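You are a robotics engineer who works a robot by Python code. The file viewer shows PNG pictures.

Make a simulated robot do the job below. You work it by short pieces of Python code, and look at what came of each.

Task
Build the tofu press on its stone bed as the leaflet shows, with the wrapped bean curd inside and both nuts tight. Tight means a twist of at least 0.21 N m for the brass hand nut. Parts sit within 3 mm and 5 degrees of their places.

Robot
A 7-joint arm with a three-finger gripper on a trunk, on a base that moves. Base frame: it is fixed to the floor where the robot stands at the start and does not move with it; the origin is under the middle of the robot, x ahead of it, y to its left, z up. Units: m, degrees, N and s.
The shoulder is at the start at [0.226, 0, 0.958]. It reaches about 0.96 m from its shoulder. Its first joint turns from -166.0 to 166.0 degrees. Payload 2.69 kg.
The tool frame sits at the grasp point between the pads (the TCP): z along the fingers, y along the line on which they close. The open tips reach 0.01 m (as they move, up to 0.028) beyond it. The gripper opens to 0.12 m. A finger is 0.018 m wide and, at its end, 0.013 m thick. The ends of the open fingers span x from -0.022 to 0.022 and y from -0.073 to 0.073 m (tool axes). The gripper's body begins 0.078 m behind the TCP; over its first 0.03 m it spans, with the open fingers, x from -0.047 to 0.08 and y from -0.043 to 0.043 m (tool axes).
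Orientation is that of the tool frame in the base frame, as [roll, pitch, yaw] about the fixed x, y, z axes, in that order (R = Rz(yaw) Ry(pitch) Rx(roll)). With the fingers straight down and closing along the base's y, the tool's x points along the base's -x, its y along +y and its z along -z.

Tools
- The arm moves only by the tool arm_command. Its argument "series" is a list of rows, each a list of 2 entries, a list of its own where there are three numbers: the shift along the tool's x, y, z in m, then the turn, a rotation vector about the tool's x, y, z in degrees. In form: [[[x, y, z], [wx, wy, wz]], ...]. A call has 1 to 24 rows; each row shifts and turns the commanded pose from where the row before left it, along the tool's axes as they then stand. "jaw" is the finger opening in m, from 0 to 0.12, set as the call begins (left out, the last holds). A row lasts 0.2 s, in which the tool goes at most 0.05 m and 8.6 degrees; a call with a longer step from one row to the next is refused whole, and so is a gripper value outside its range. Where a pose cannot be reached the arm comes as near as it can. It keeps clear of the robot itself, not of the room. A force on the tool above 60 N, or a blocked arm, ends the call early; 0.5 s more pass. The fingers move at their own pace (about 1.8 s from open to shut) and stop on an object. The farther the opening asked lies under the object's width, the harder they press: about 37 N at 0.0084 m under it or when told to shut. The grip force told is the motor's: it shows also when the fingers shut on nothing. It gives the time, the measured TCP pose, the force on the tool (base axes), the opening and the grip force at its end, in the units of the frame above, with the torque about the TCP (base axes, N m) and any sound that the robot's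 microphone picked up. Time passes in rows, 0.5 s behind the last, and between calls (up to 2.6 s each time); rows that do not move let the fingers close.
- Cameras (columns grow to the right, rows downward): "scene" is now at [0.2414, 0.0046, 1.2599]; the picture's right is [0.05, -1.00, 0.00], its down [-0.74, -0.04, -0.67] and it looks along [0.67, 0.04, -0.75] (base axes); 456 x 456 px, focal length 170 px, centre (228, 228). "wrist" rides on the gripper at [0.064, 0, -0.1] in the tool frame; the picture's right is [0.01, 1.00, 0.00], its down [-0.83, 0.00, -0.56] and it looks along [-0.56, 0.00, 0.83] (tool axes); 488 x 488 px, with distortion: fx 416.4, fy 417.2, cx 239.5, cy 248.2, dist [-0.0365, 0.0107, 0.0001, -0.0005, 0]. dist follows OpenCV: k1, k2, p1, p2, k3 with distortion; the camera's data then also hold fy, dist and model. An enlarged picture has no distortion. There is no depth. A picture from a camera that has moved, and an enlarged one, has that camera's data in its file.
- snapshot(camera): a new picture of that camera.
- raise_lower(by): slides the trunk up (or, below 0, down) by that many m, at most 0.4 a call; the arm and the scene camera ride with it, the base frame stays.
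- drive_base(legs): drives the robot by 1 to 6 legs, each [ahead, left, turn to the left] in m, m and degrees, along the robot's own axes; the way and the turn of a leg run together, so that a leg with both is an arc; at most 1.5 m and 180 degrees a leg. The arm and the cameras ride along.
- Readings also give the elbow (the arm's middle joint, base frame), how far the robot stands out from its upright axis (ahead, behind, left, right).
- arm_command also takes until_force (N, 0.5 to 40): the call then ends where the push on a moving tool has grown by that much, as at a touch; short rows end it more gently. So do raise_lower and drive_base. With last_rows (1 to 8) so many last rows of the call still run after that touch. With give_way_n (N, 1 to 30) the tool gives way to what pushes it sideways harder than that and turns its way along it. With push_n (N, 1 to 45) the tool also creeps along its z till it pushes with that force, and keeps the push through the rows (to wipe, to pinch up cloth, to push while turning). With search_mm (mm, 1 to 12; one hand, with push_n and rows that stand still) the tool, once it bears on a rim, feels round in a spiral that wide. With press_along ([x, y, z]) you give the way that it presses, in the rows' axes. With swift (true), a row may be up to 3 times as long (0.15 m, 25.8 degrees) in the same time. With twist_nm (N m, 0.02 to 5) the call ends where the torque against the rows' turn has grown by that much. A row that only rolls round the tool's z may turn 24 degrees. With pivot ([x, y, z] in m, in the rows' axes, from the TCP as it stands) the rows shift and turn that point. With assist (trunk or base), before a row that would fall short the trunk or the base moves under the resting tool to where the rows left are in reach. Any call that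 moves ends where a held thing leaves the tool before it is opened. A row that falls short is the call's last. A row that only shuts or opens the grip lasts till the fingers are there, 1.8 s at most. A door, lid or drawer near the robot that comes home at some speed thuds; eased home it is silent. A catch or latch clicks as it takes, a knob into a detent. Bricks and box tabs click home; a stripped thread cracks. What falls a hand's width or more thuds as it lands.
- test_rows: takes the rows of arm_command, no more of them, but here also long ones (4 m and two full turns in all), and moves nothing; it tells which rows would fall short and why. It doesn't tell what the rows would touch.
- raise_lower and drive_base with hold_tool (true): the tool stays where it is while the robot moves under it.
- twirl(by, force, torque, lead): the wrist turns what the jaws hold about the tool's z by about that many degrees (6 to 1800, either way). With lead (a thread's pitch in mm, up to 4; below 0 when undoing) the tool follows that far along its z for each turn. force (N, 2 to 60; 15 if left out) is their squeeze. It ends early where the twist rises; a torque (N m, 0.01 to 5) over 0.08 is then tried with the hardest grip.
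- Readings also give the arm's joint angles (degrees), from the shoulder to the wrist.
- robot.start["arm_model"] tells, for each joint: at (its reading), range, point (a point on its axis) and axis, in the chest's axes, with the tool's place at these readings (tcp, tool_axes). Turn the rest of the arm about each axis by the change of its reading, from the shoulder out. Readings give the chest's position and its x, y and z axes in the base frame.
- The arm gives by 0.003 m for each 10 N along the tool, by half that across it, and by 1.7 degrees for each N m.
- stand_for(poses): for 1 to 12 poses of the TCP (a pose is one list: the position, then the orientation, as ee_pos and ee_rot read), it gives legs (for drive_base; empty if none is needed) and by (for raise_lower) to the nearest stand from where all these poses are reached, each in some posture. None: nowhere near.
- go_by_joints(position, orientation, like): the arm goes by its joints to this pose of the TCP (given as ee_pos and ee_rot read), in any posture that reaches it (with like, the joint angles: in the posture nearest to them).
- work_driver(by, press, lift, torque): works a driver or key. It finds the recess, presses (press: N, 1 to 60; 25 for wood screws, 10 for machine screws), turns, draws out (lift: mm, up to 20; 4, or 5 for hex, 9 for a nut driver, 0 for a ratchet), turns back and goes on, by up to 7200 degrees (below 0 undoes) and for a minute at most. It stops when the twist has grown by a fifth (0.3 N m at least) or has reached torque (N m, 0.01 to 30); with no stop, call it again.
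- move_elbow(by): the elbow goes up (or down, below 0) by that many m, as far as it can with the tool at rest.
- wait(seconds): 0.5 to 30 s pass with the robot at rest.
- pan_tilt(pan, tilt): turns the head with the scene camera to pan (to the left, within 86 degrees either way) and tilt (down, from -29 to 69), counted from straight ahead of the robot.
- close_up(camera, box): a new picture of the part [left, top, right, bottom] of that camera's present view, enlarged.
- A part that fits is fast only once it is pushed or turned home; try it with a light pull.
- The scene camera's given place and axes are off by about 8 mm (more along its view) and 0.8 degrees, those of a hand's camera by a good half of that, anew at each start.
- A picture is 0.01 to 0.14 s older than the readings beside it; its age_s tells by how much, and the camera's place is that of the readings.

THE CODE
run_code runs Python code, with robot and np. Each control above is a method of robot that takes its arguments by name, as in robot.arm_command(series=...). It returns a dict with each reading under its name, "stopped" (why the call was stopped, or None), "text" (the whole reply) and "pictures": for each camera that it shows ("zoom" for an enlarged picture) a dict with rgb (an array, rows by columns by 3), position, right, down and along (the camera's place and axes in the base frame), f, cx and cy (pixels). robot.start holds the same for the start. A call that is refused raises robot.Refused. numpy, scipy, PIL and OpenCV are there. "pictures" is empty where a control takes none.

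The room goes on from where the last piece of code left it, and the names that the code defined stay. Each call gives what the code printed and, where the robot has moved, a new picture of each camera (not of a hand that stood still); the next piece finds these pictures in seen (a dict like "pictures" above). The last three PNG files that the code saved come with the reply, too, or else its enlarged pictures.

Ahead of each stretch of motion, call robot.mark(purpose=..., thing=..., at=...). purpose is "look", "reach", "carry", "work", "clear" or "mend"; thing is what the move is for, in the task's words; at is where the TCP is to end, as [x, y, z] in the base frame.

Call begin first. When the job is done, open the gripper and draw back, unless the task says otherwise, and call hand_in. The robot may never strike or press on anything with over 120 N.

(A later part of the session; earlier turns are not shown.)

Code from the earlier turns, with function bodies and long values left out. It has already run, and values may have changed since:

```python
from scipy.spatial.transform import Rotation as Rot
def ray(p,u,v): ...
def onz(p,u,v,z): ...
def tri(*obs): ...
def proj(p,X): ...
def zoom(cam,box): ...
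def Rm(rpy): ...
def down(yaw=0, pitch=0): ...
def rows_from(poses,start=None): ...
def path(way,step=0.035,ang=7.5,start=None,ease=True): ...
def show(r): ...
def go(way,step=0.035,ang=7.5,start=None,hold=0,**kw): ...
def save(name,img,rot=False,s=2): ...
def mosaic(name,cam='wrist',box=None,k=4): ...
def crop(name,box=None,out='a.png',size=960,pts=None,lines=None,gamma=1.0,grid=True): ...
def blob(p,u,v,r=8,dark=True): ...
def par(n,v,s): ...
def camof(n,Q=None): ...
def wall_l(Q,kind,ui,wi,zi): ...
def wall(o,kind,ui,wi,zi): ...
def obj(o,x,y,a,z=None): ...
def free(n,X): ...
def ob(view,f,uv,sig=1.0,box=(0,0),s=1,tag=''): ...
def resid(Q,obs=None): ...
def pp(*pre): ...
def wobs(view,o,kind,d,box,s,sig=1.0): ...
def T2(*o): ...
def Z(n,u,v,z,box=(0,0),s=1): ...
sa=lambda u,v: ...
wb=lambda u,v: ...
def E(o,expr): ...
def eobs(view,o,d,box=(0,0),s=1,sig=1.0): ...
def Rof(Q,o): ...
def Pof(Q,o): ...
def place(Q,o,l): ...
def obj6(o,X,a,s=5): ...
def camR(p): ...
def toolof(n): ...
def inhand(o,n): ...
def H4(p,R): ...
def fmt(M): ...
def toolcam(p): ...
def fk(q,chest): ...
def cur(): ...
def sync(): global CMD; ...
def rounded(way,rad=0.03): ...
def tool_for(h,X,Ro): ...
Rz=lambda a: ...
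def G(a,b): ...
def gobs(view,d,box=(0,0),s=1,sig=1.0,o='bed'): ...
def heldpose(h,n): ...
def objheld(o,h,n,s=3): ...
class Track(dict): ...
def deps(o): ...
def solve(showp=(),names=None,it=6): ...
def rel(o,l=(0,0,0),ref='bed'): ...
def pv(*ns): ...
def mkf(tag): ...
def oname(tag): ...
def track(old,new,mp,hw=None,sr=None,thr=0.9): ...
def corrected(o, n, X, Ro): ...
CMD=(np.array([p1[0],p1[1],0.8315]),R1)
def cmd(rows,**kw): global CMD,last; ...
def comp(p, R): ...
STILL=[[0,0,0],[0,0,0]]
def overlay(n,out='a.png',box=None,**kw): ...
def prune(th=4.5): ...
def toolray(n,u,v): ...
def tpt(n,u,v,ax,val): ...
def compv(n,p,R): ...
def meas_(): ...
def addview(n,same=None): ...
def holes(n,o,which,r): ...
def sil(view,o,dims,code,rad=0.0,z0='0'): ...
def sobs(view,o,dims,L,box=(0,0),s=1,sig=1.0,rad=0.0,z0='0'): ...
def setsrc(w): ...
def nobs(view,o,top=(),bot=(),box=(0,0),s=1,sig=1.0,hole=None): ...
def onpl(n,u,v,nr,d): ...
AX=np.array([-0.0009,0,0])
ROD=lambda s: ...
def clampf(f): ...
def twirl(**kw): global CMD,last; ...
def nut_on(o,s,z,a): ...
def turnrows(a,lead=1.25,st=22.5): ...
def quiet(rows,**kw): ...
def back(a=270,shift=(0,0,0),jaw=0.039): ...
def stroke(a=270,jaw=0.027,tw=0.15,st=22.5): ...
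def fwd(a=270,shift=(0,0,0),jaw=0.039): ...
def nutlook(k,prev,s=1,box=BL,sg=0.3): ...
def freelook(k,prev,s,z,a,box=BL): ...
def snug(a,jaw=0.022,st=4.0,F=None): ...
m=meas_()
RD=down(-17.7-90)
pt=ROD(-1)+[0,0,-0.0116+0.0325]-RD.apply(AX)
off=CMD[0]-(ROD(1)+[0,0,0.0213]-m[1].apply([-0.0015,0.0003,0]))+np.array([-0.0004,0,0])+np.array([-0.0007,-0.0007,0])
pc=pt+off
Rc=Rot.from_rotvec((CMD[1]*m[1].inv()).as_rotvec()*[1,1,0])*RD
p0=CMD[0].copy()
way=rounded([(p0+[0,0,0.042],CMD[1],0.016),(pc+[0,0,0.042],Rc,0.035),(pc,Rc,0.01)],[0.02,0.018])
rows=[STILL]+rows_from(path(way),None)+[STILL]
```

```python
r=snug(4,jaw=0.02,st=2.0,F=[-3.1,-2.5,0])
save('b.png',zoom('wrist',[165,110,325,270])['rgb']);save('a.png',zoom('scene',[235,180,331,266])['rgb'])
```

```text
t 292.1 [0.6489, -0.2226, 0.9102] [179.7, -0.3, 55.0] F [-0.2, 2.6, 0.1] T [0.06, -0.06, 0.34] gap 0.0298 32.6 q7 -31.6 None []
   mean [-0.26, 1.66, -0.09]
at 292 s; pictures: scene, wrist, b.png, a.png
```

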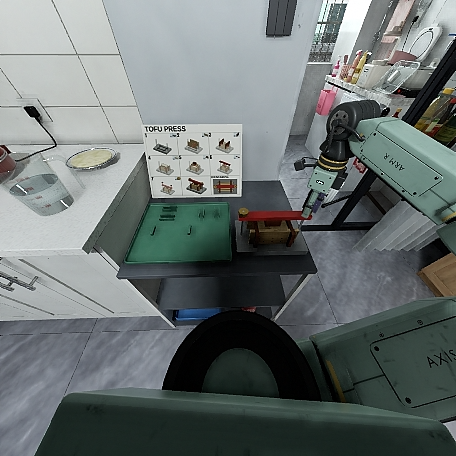

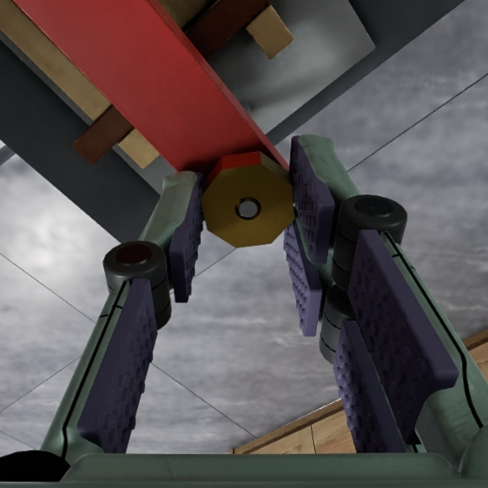

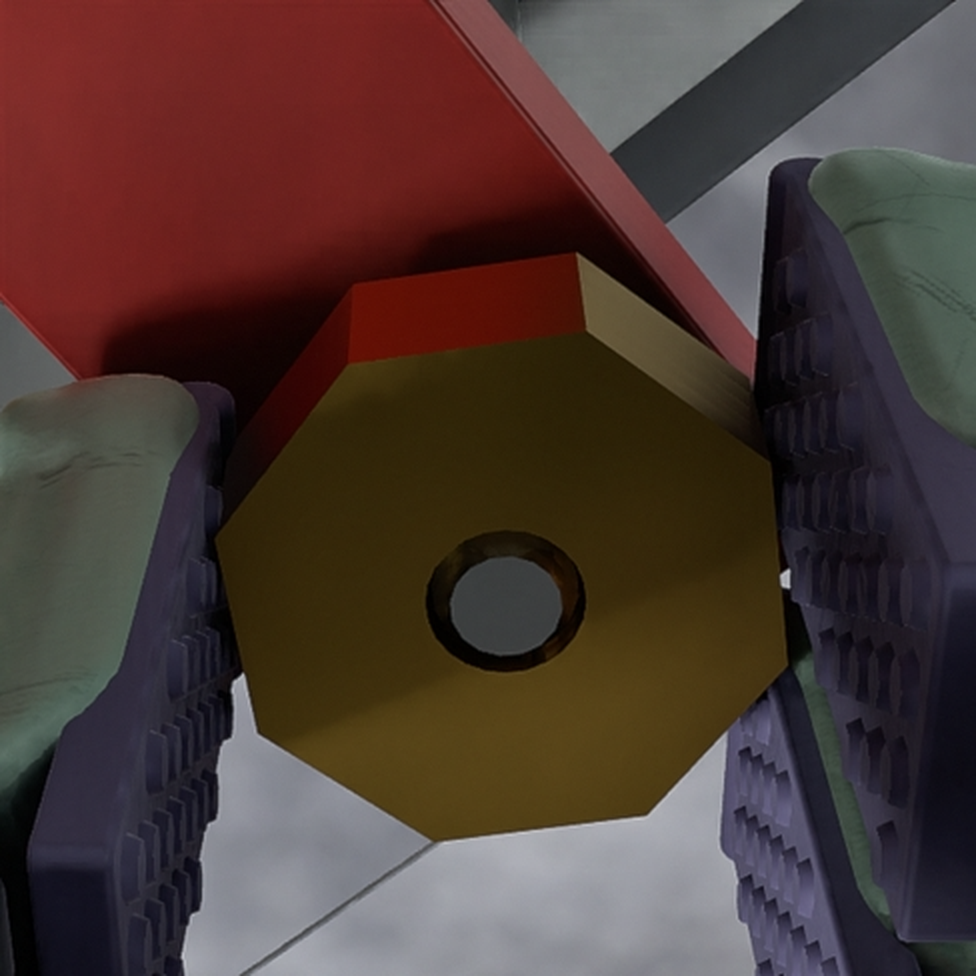

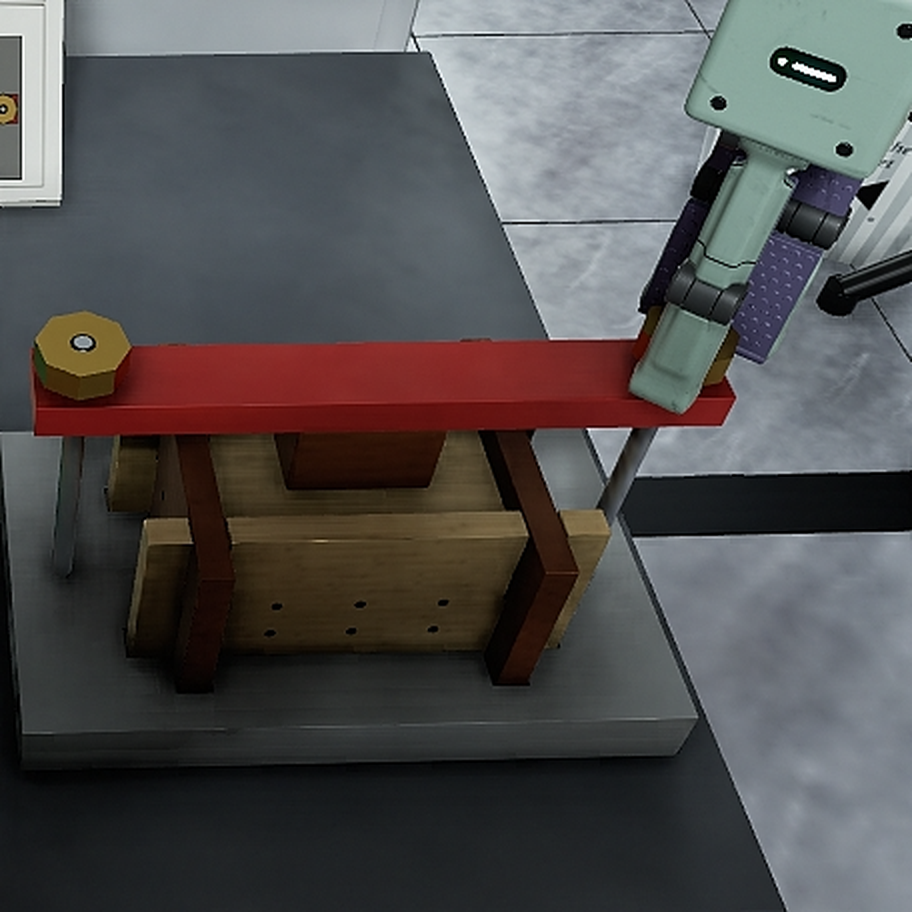

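```python
p0=CMD[0].copy();pe=p0+[-0.05,-0.04,0.13]
robot.mark(purpose='clear',thing='first brass hand nut',at=[float(x) for x in pe+[0.002,0.003,0]])
way=rounded([(p0+[0,0,0.06],CMD[1],0.018),(pe,CMD[1],0.03)],[0.025])
rows=[STILL]+rows_from(path(way),None)+[STILL]
print(robot.test_rows(series=rows)['text'])
r=cmd(rows,jaw=0.07)
save('a.png',zoom('scene',[225,180,321,276])['rgb'])
save('b.png',zoom('scene',[140,115,250,205])['rgb'])
save('c.png',zoom('scene',[105,110,335,340])['rgb'])
```

```text
every row is in reach
t 295.2 pos [0.5986, -0.2644, 1.0384] rot [179.7, -0.5, 54.8] F [0.4, -0.1, 0.0] T [0.04, 0.0, -0.01] gap 0.07 grip 0.0 stop None
   q [85.8, 112.0, -62.3, 91.0, -65.0, 114.6, -38.5] elbow [0.2792, -0.3248, 1.1102] chest [0.1257, 0.0004, 0.9577]
   + joints allow a turn about the tool's z of [0.0, -130.0]
   cmd ([0.5963, -0.2653, 1.0387], [179.83, 0.13, 54.3])
at 295 s; pictures: scene, wrist, a.png, b.png, c.png
```

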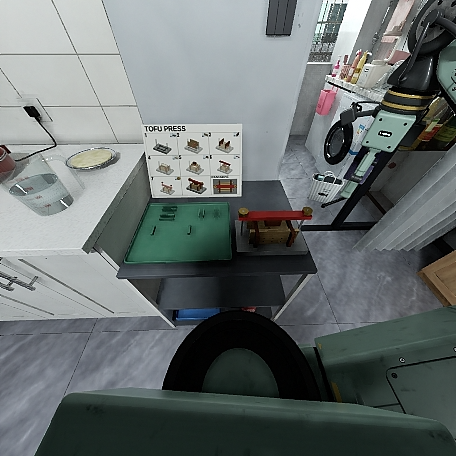

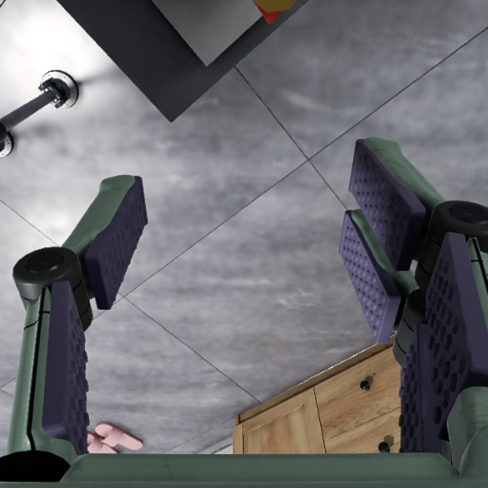

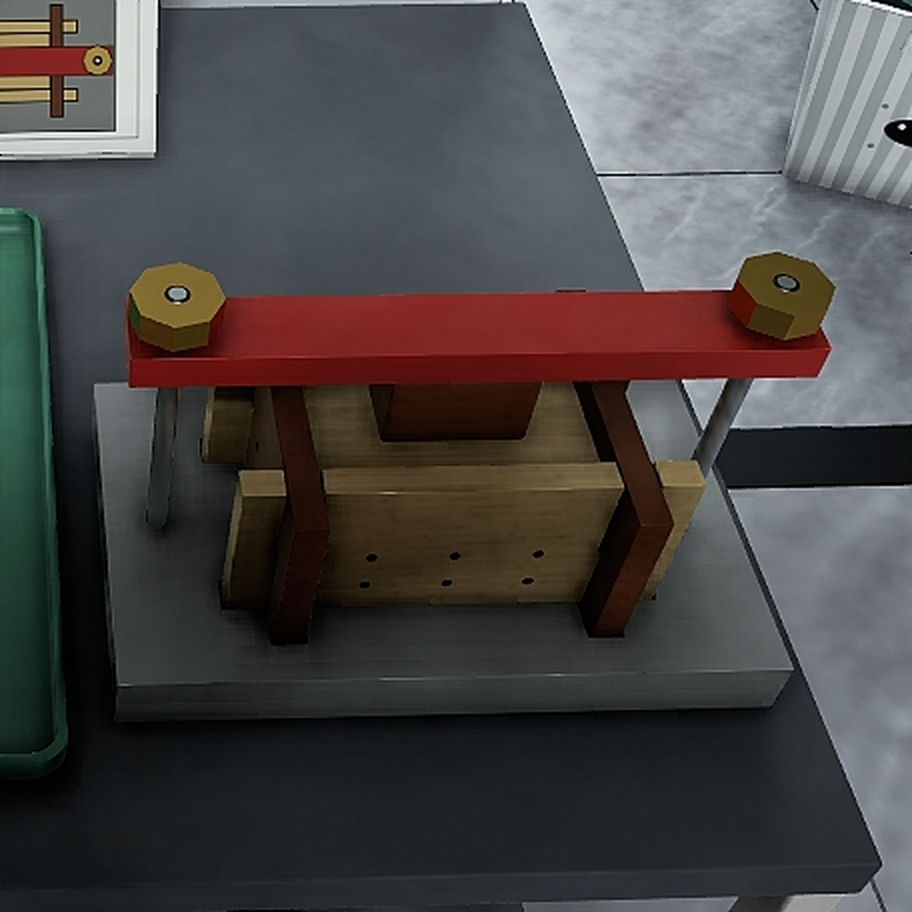

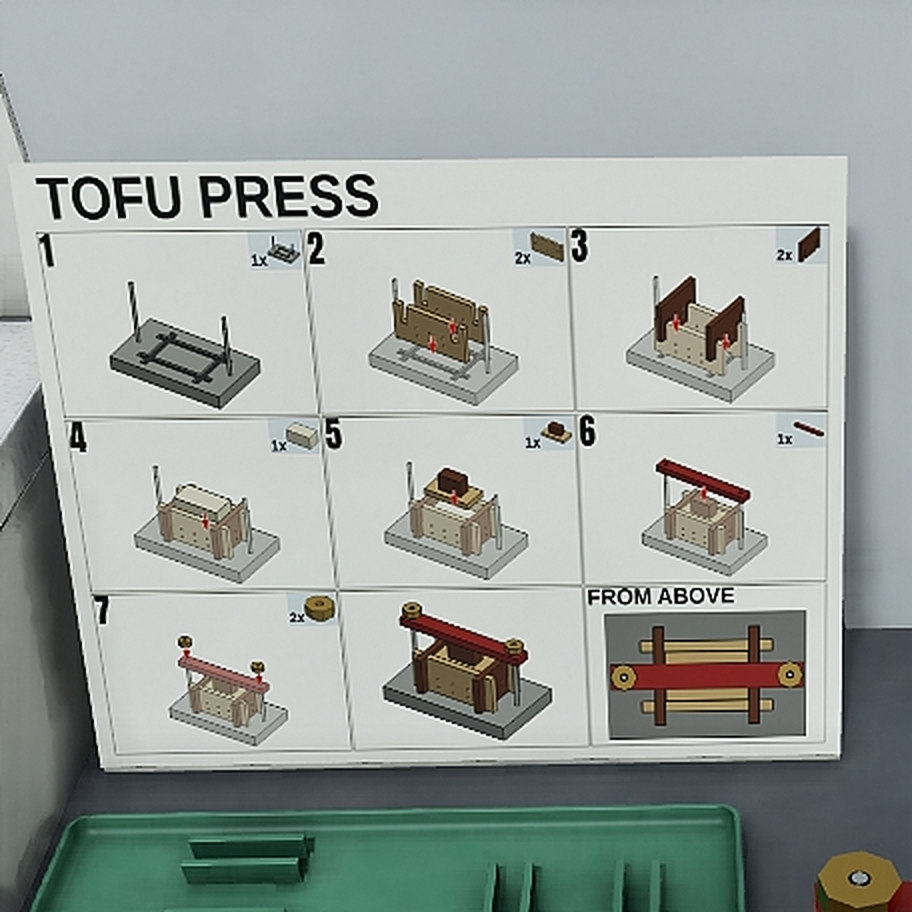

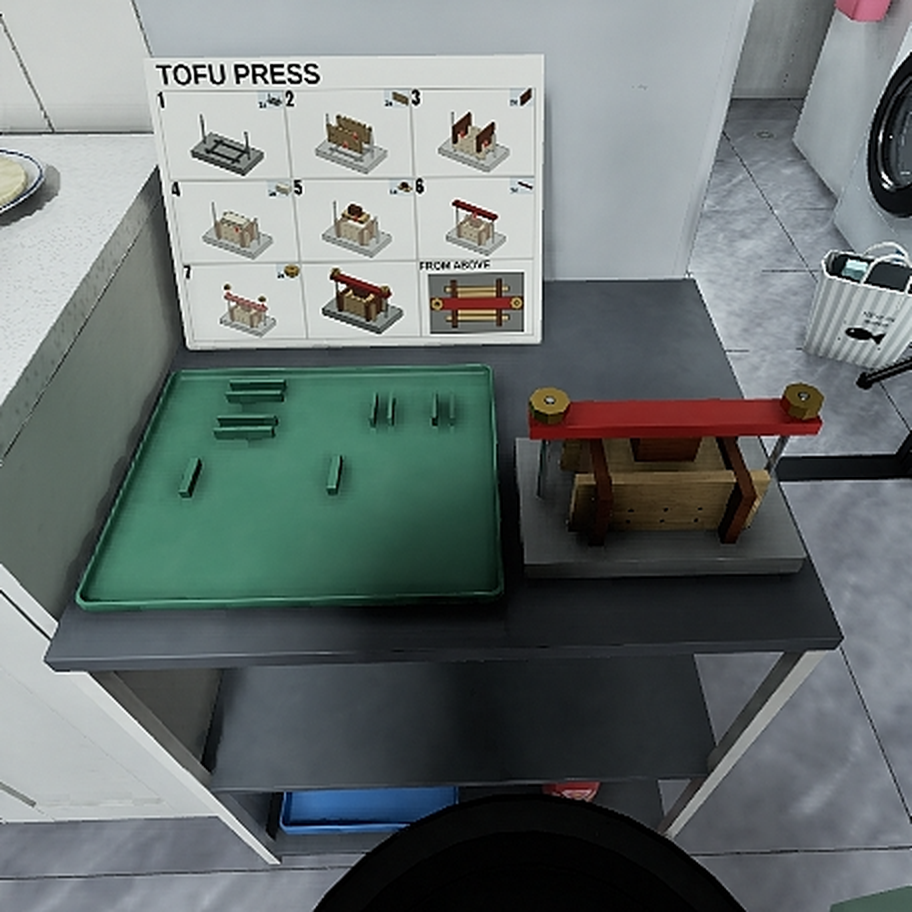

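```python
s0=robot.start['pictures']['scene'];s1=robot.snapshot(camera='scene')['pictures']['scene']
print(s0['position'],s1['position'],s0['along'],s1['along'])
save('a.png',np.hstack([s0['rgb'],s1['rgb']]),s=1.8)
```

```text
[0.2414 0.0046 1.2599] [0.2414 0.0046 1.2597] [ 0.665   0.0357 -0.746 ] [ 0.665   0.0356 -0.746 ]
at 295 s; pictures: a.png
```

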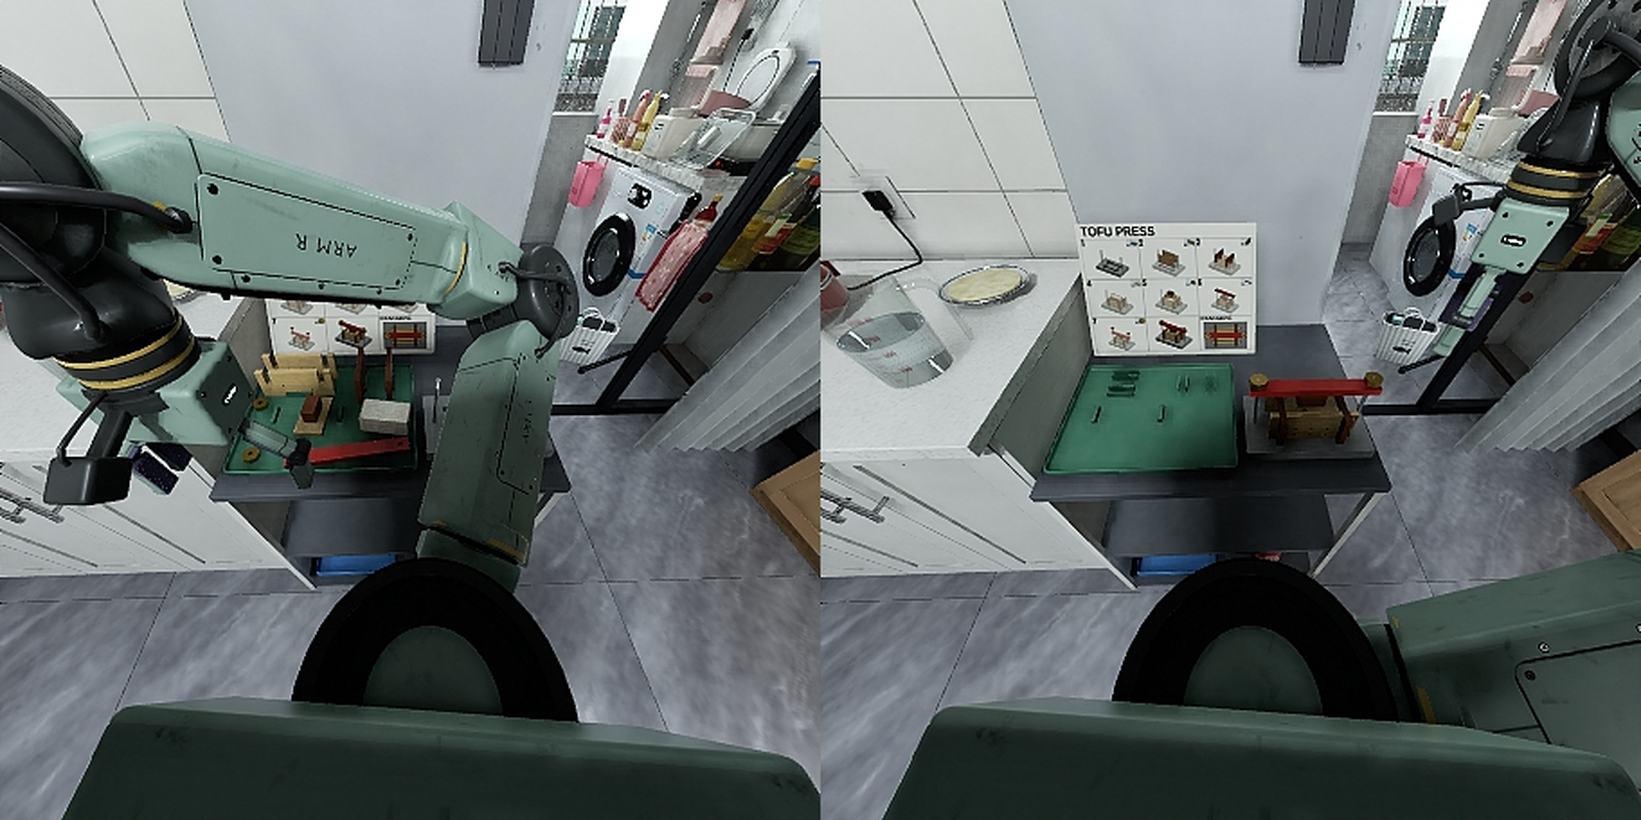

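Request:
hand_in()

```text
Handed in.
```

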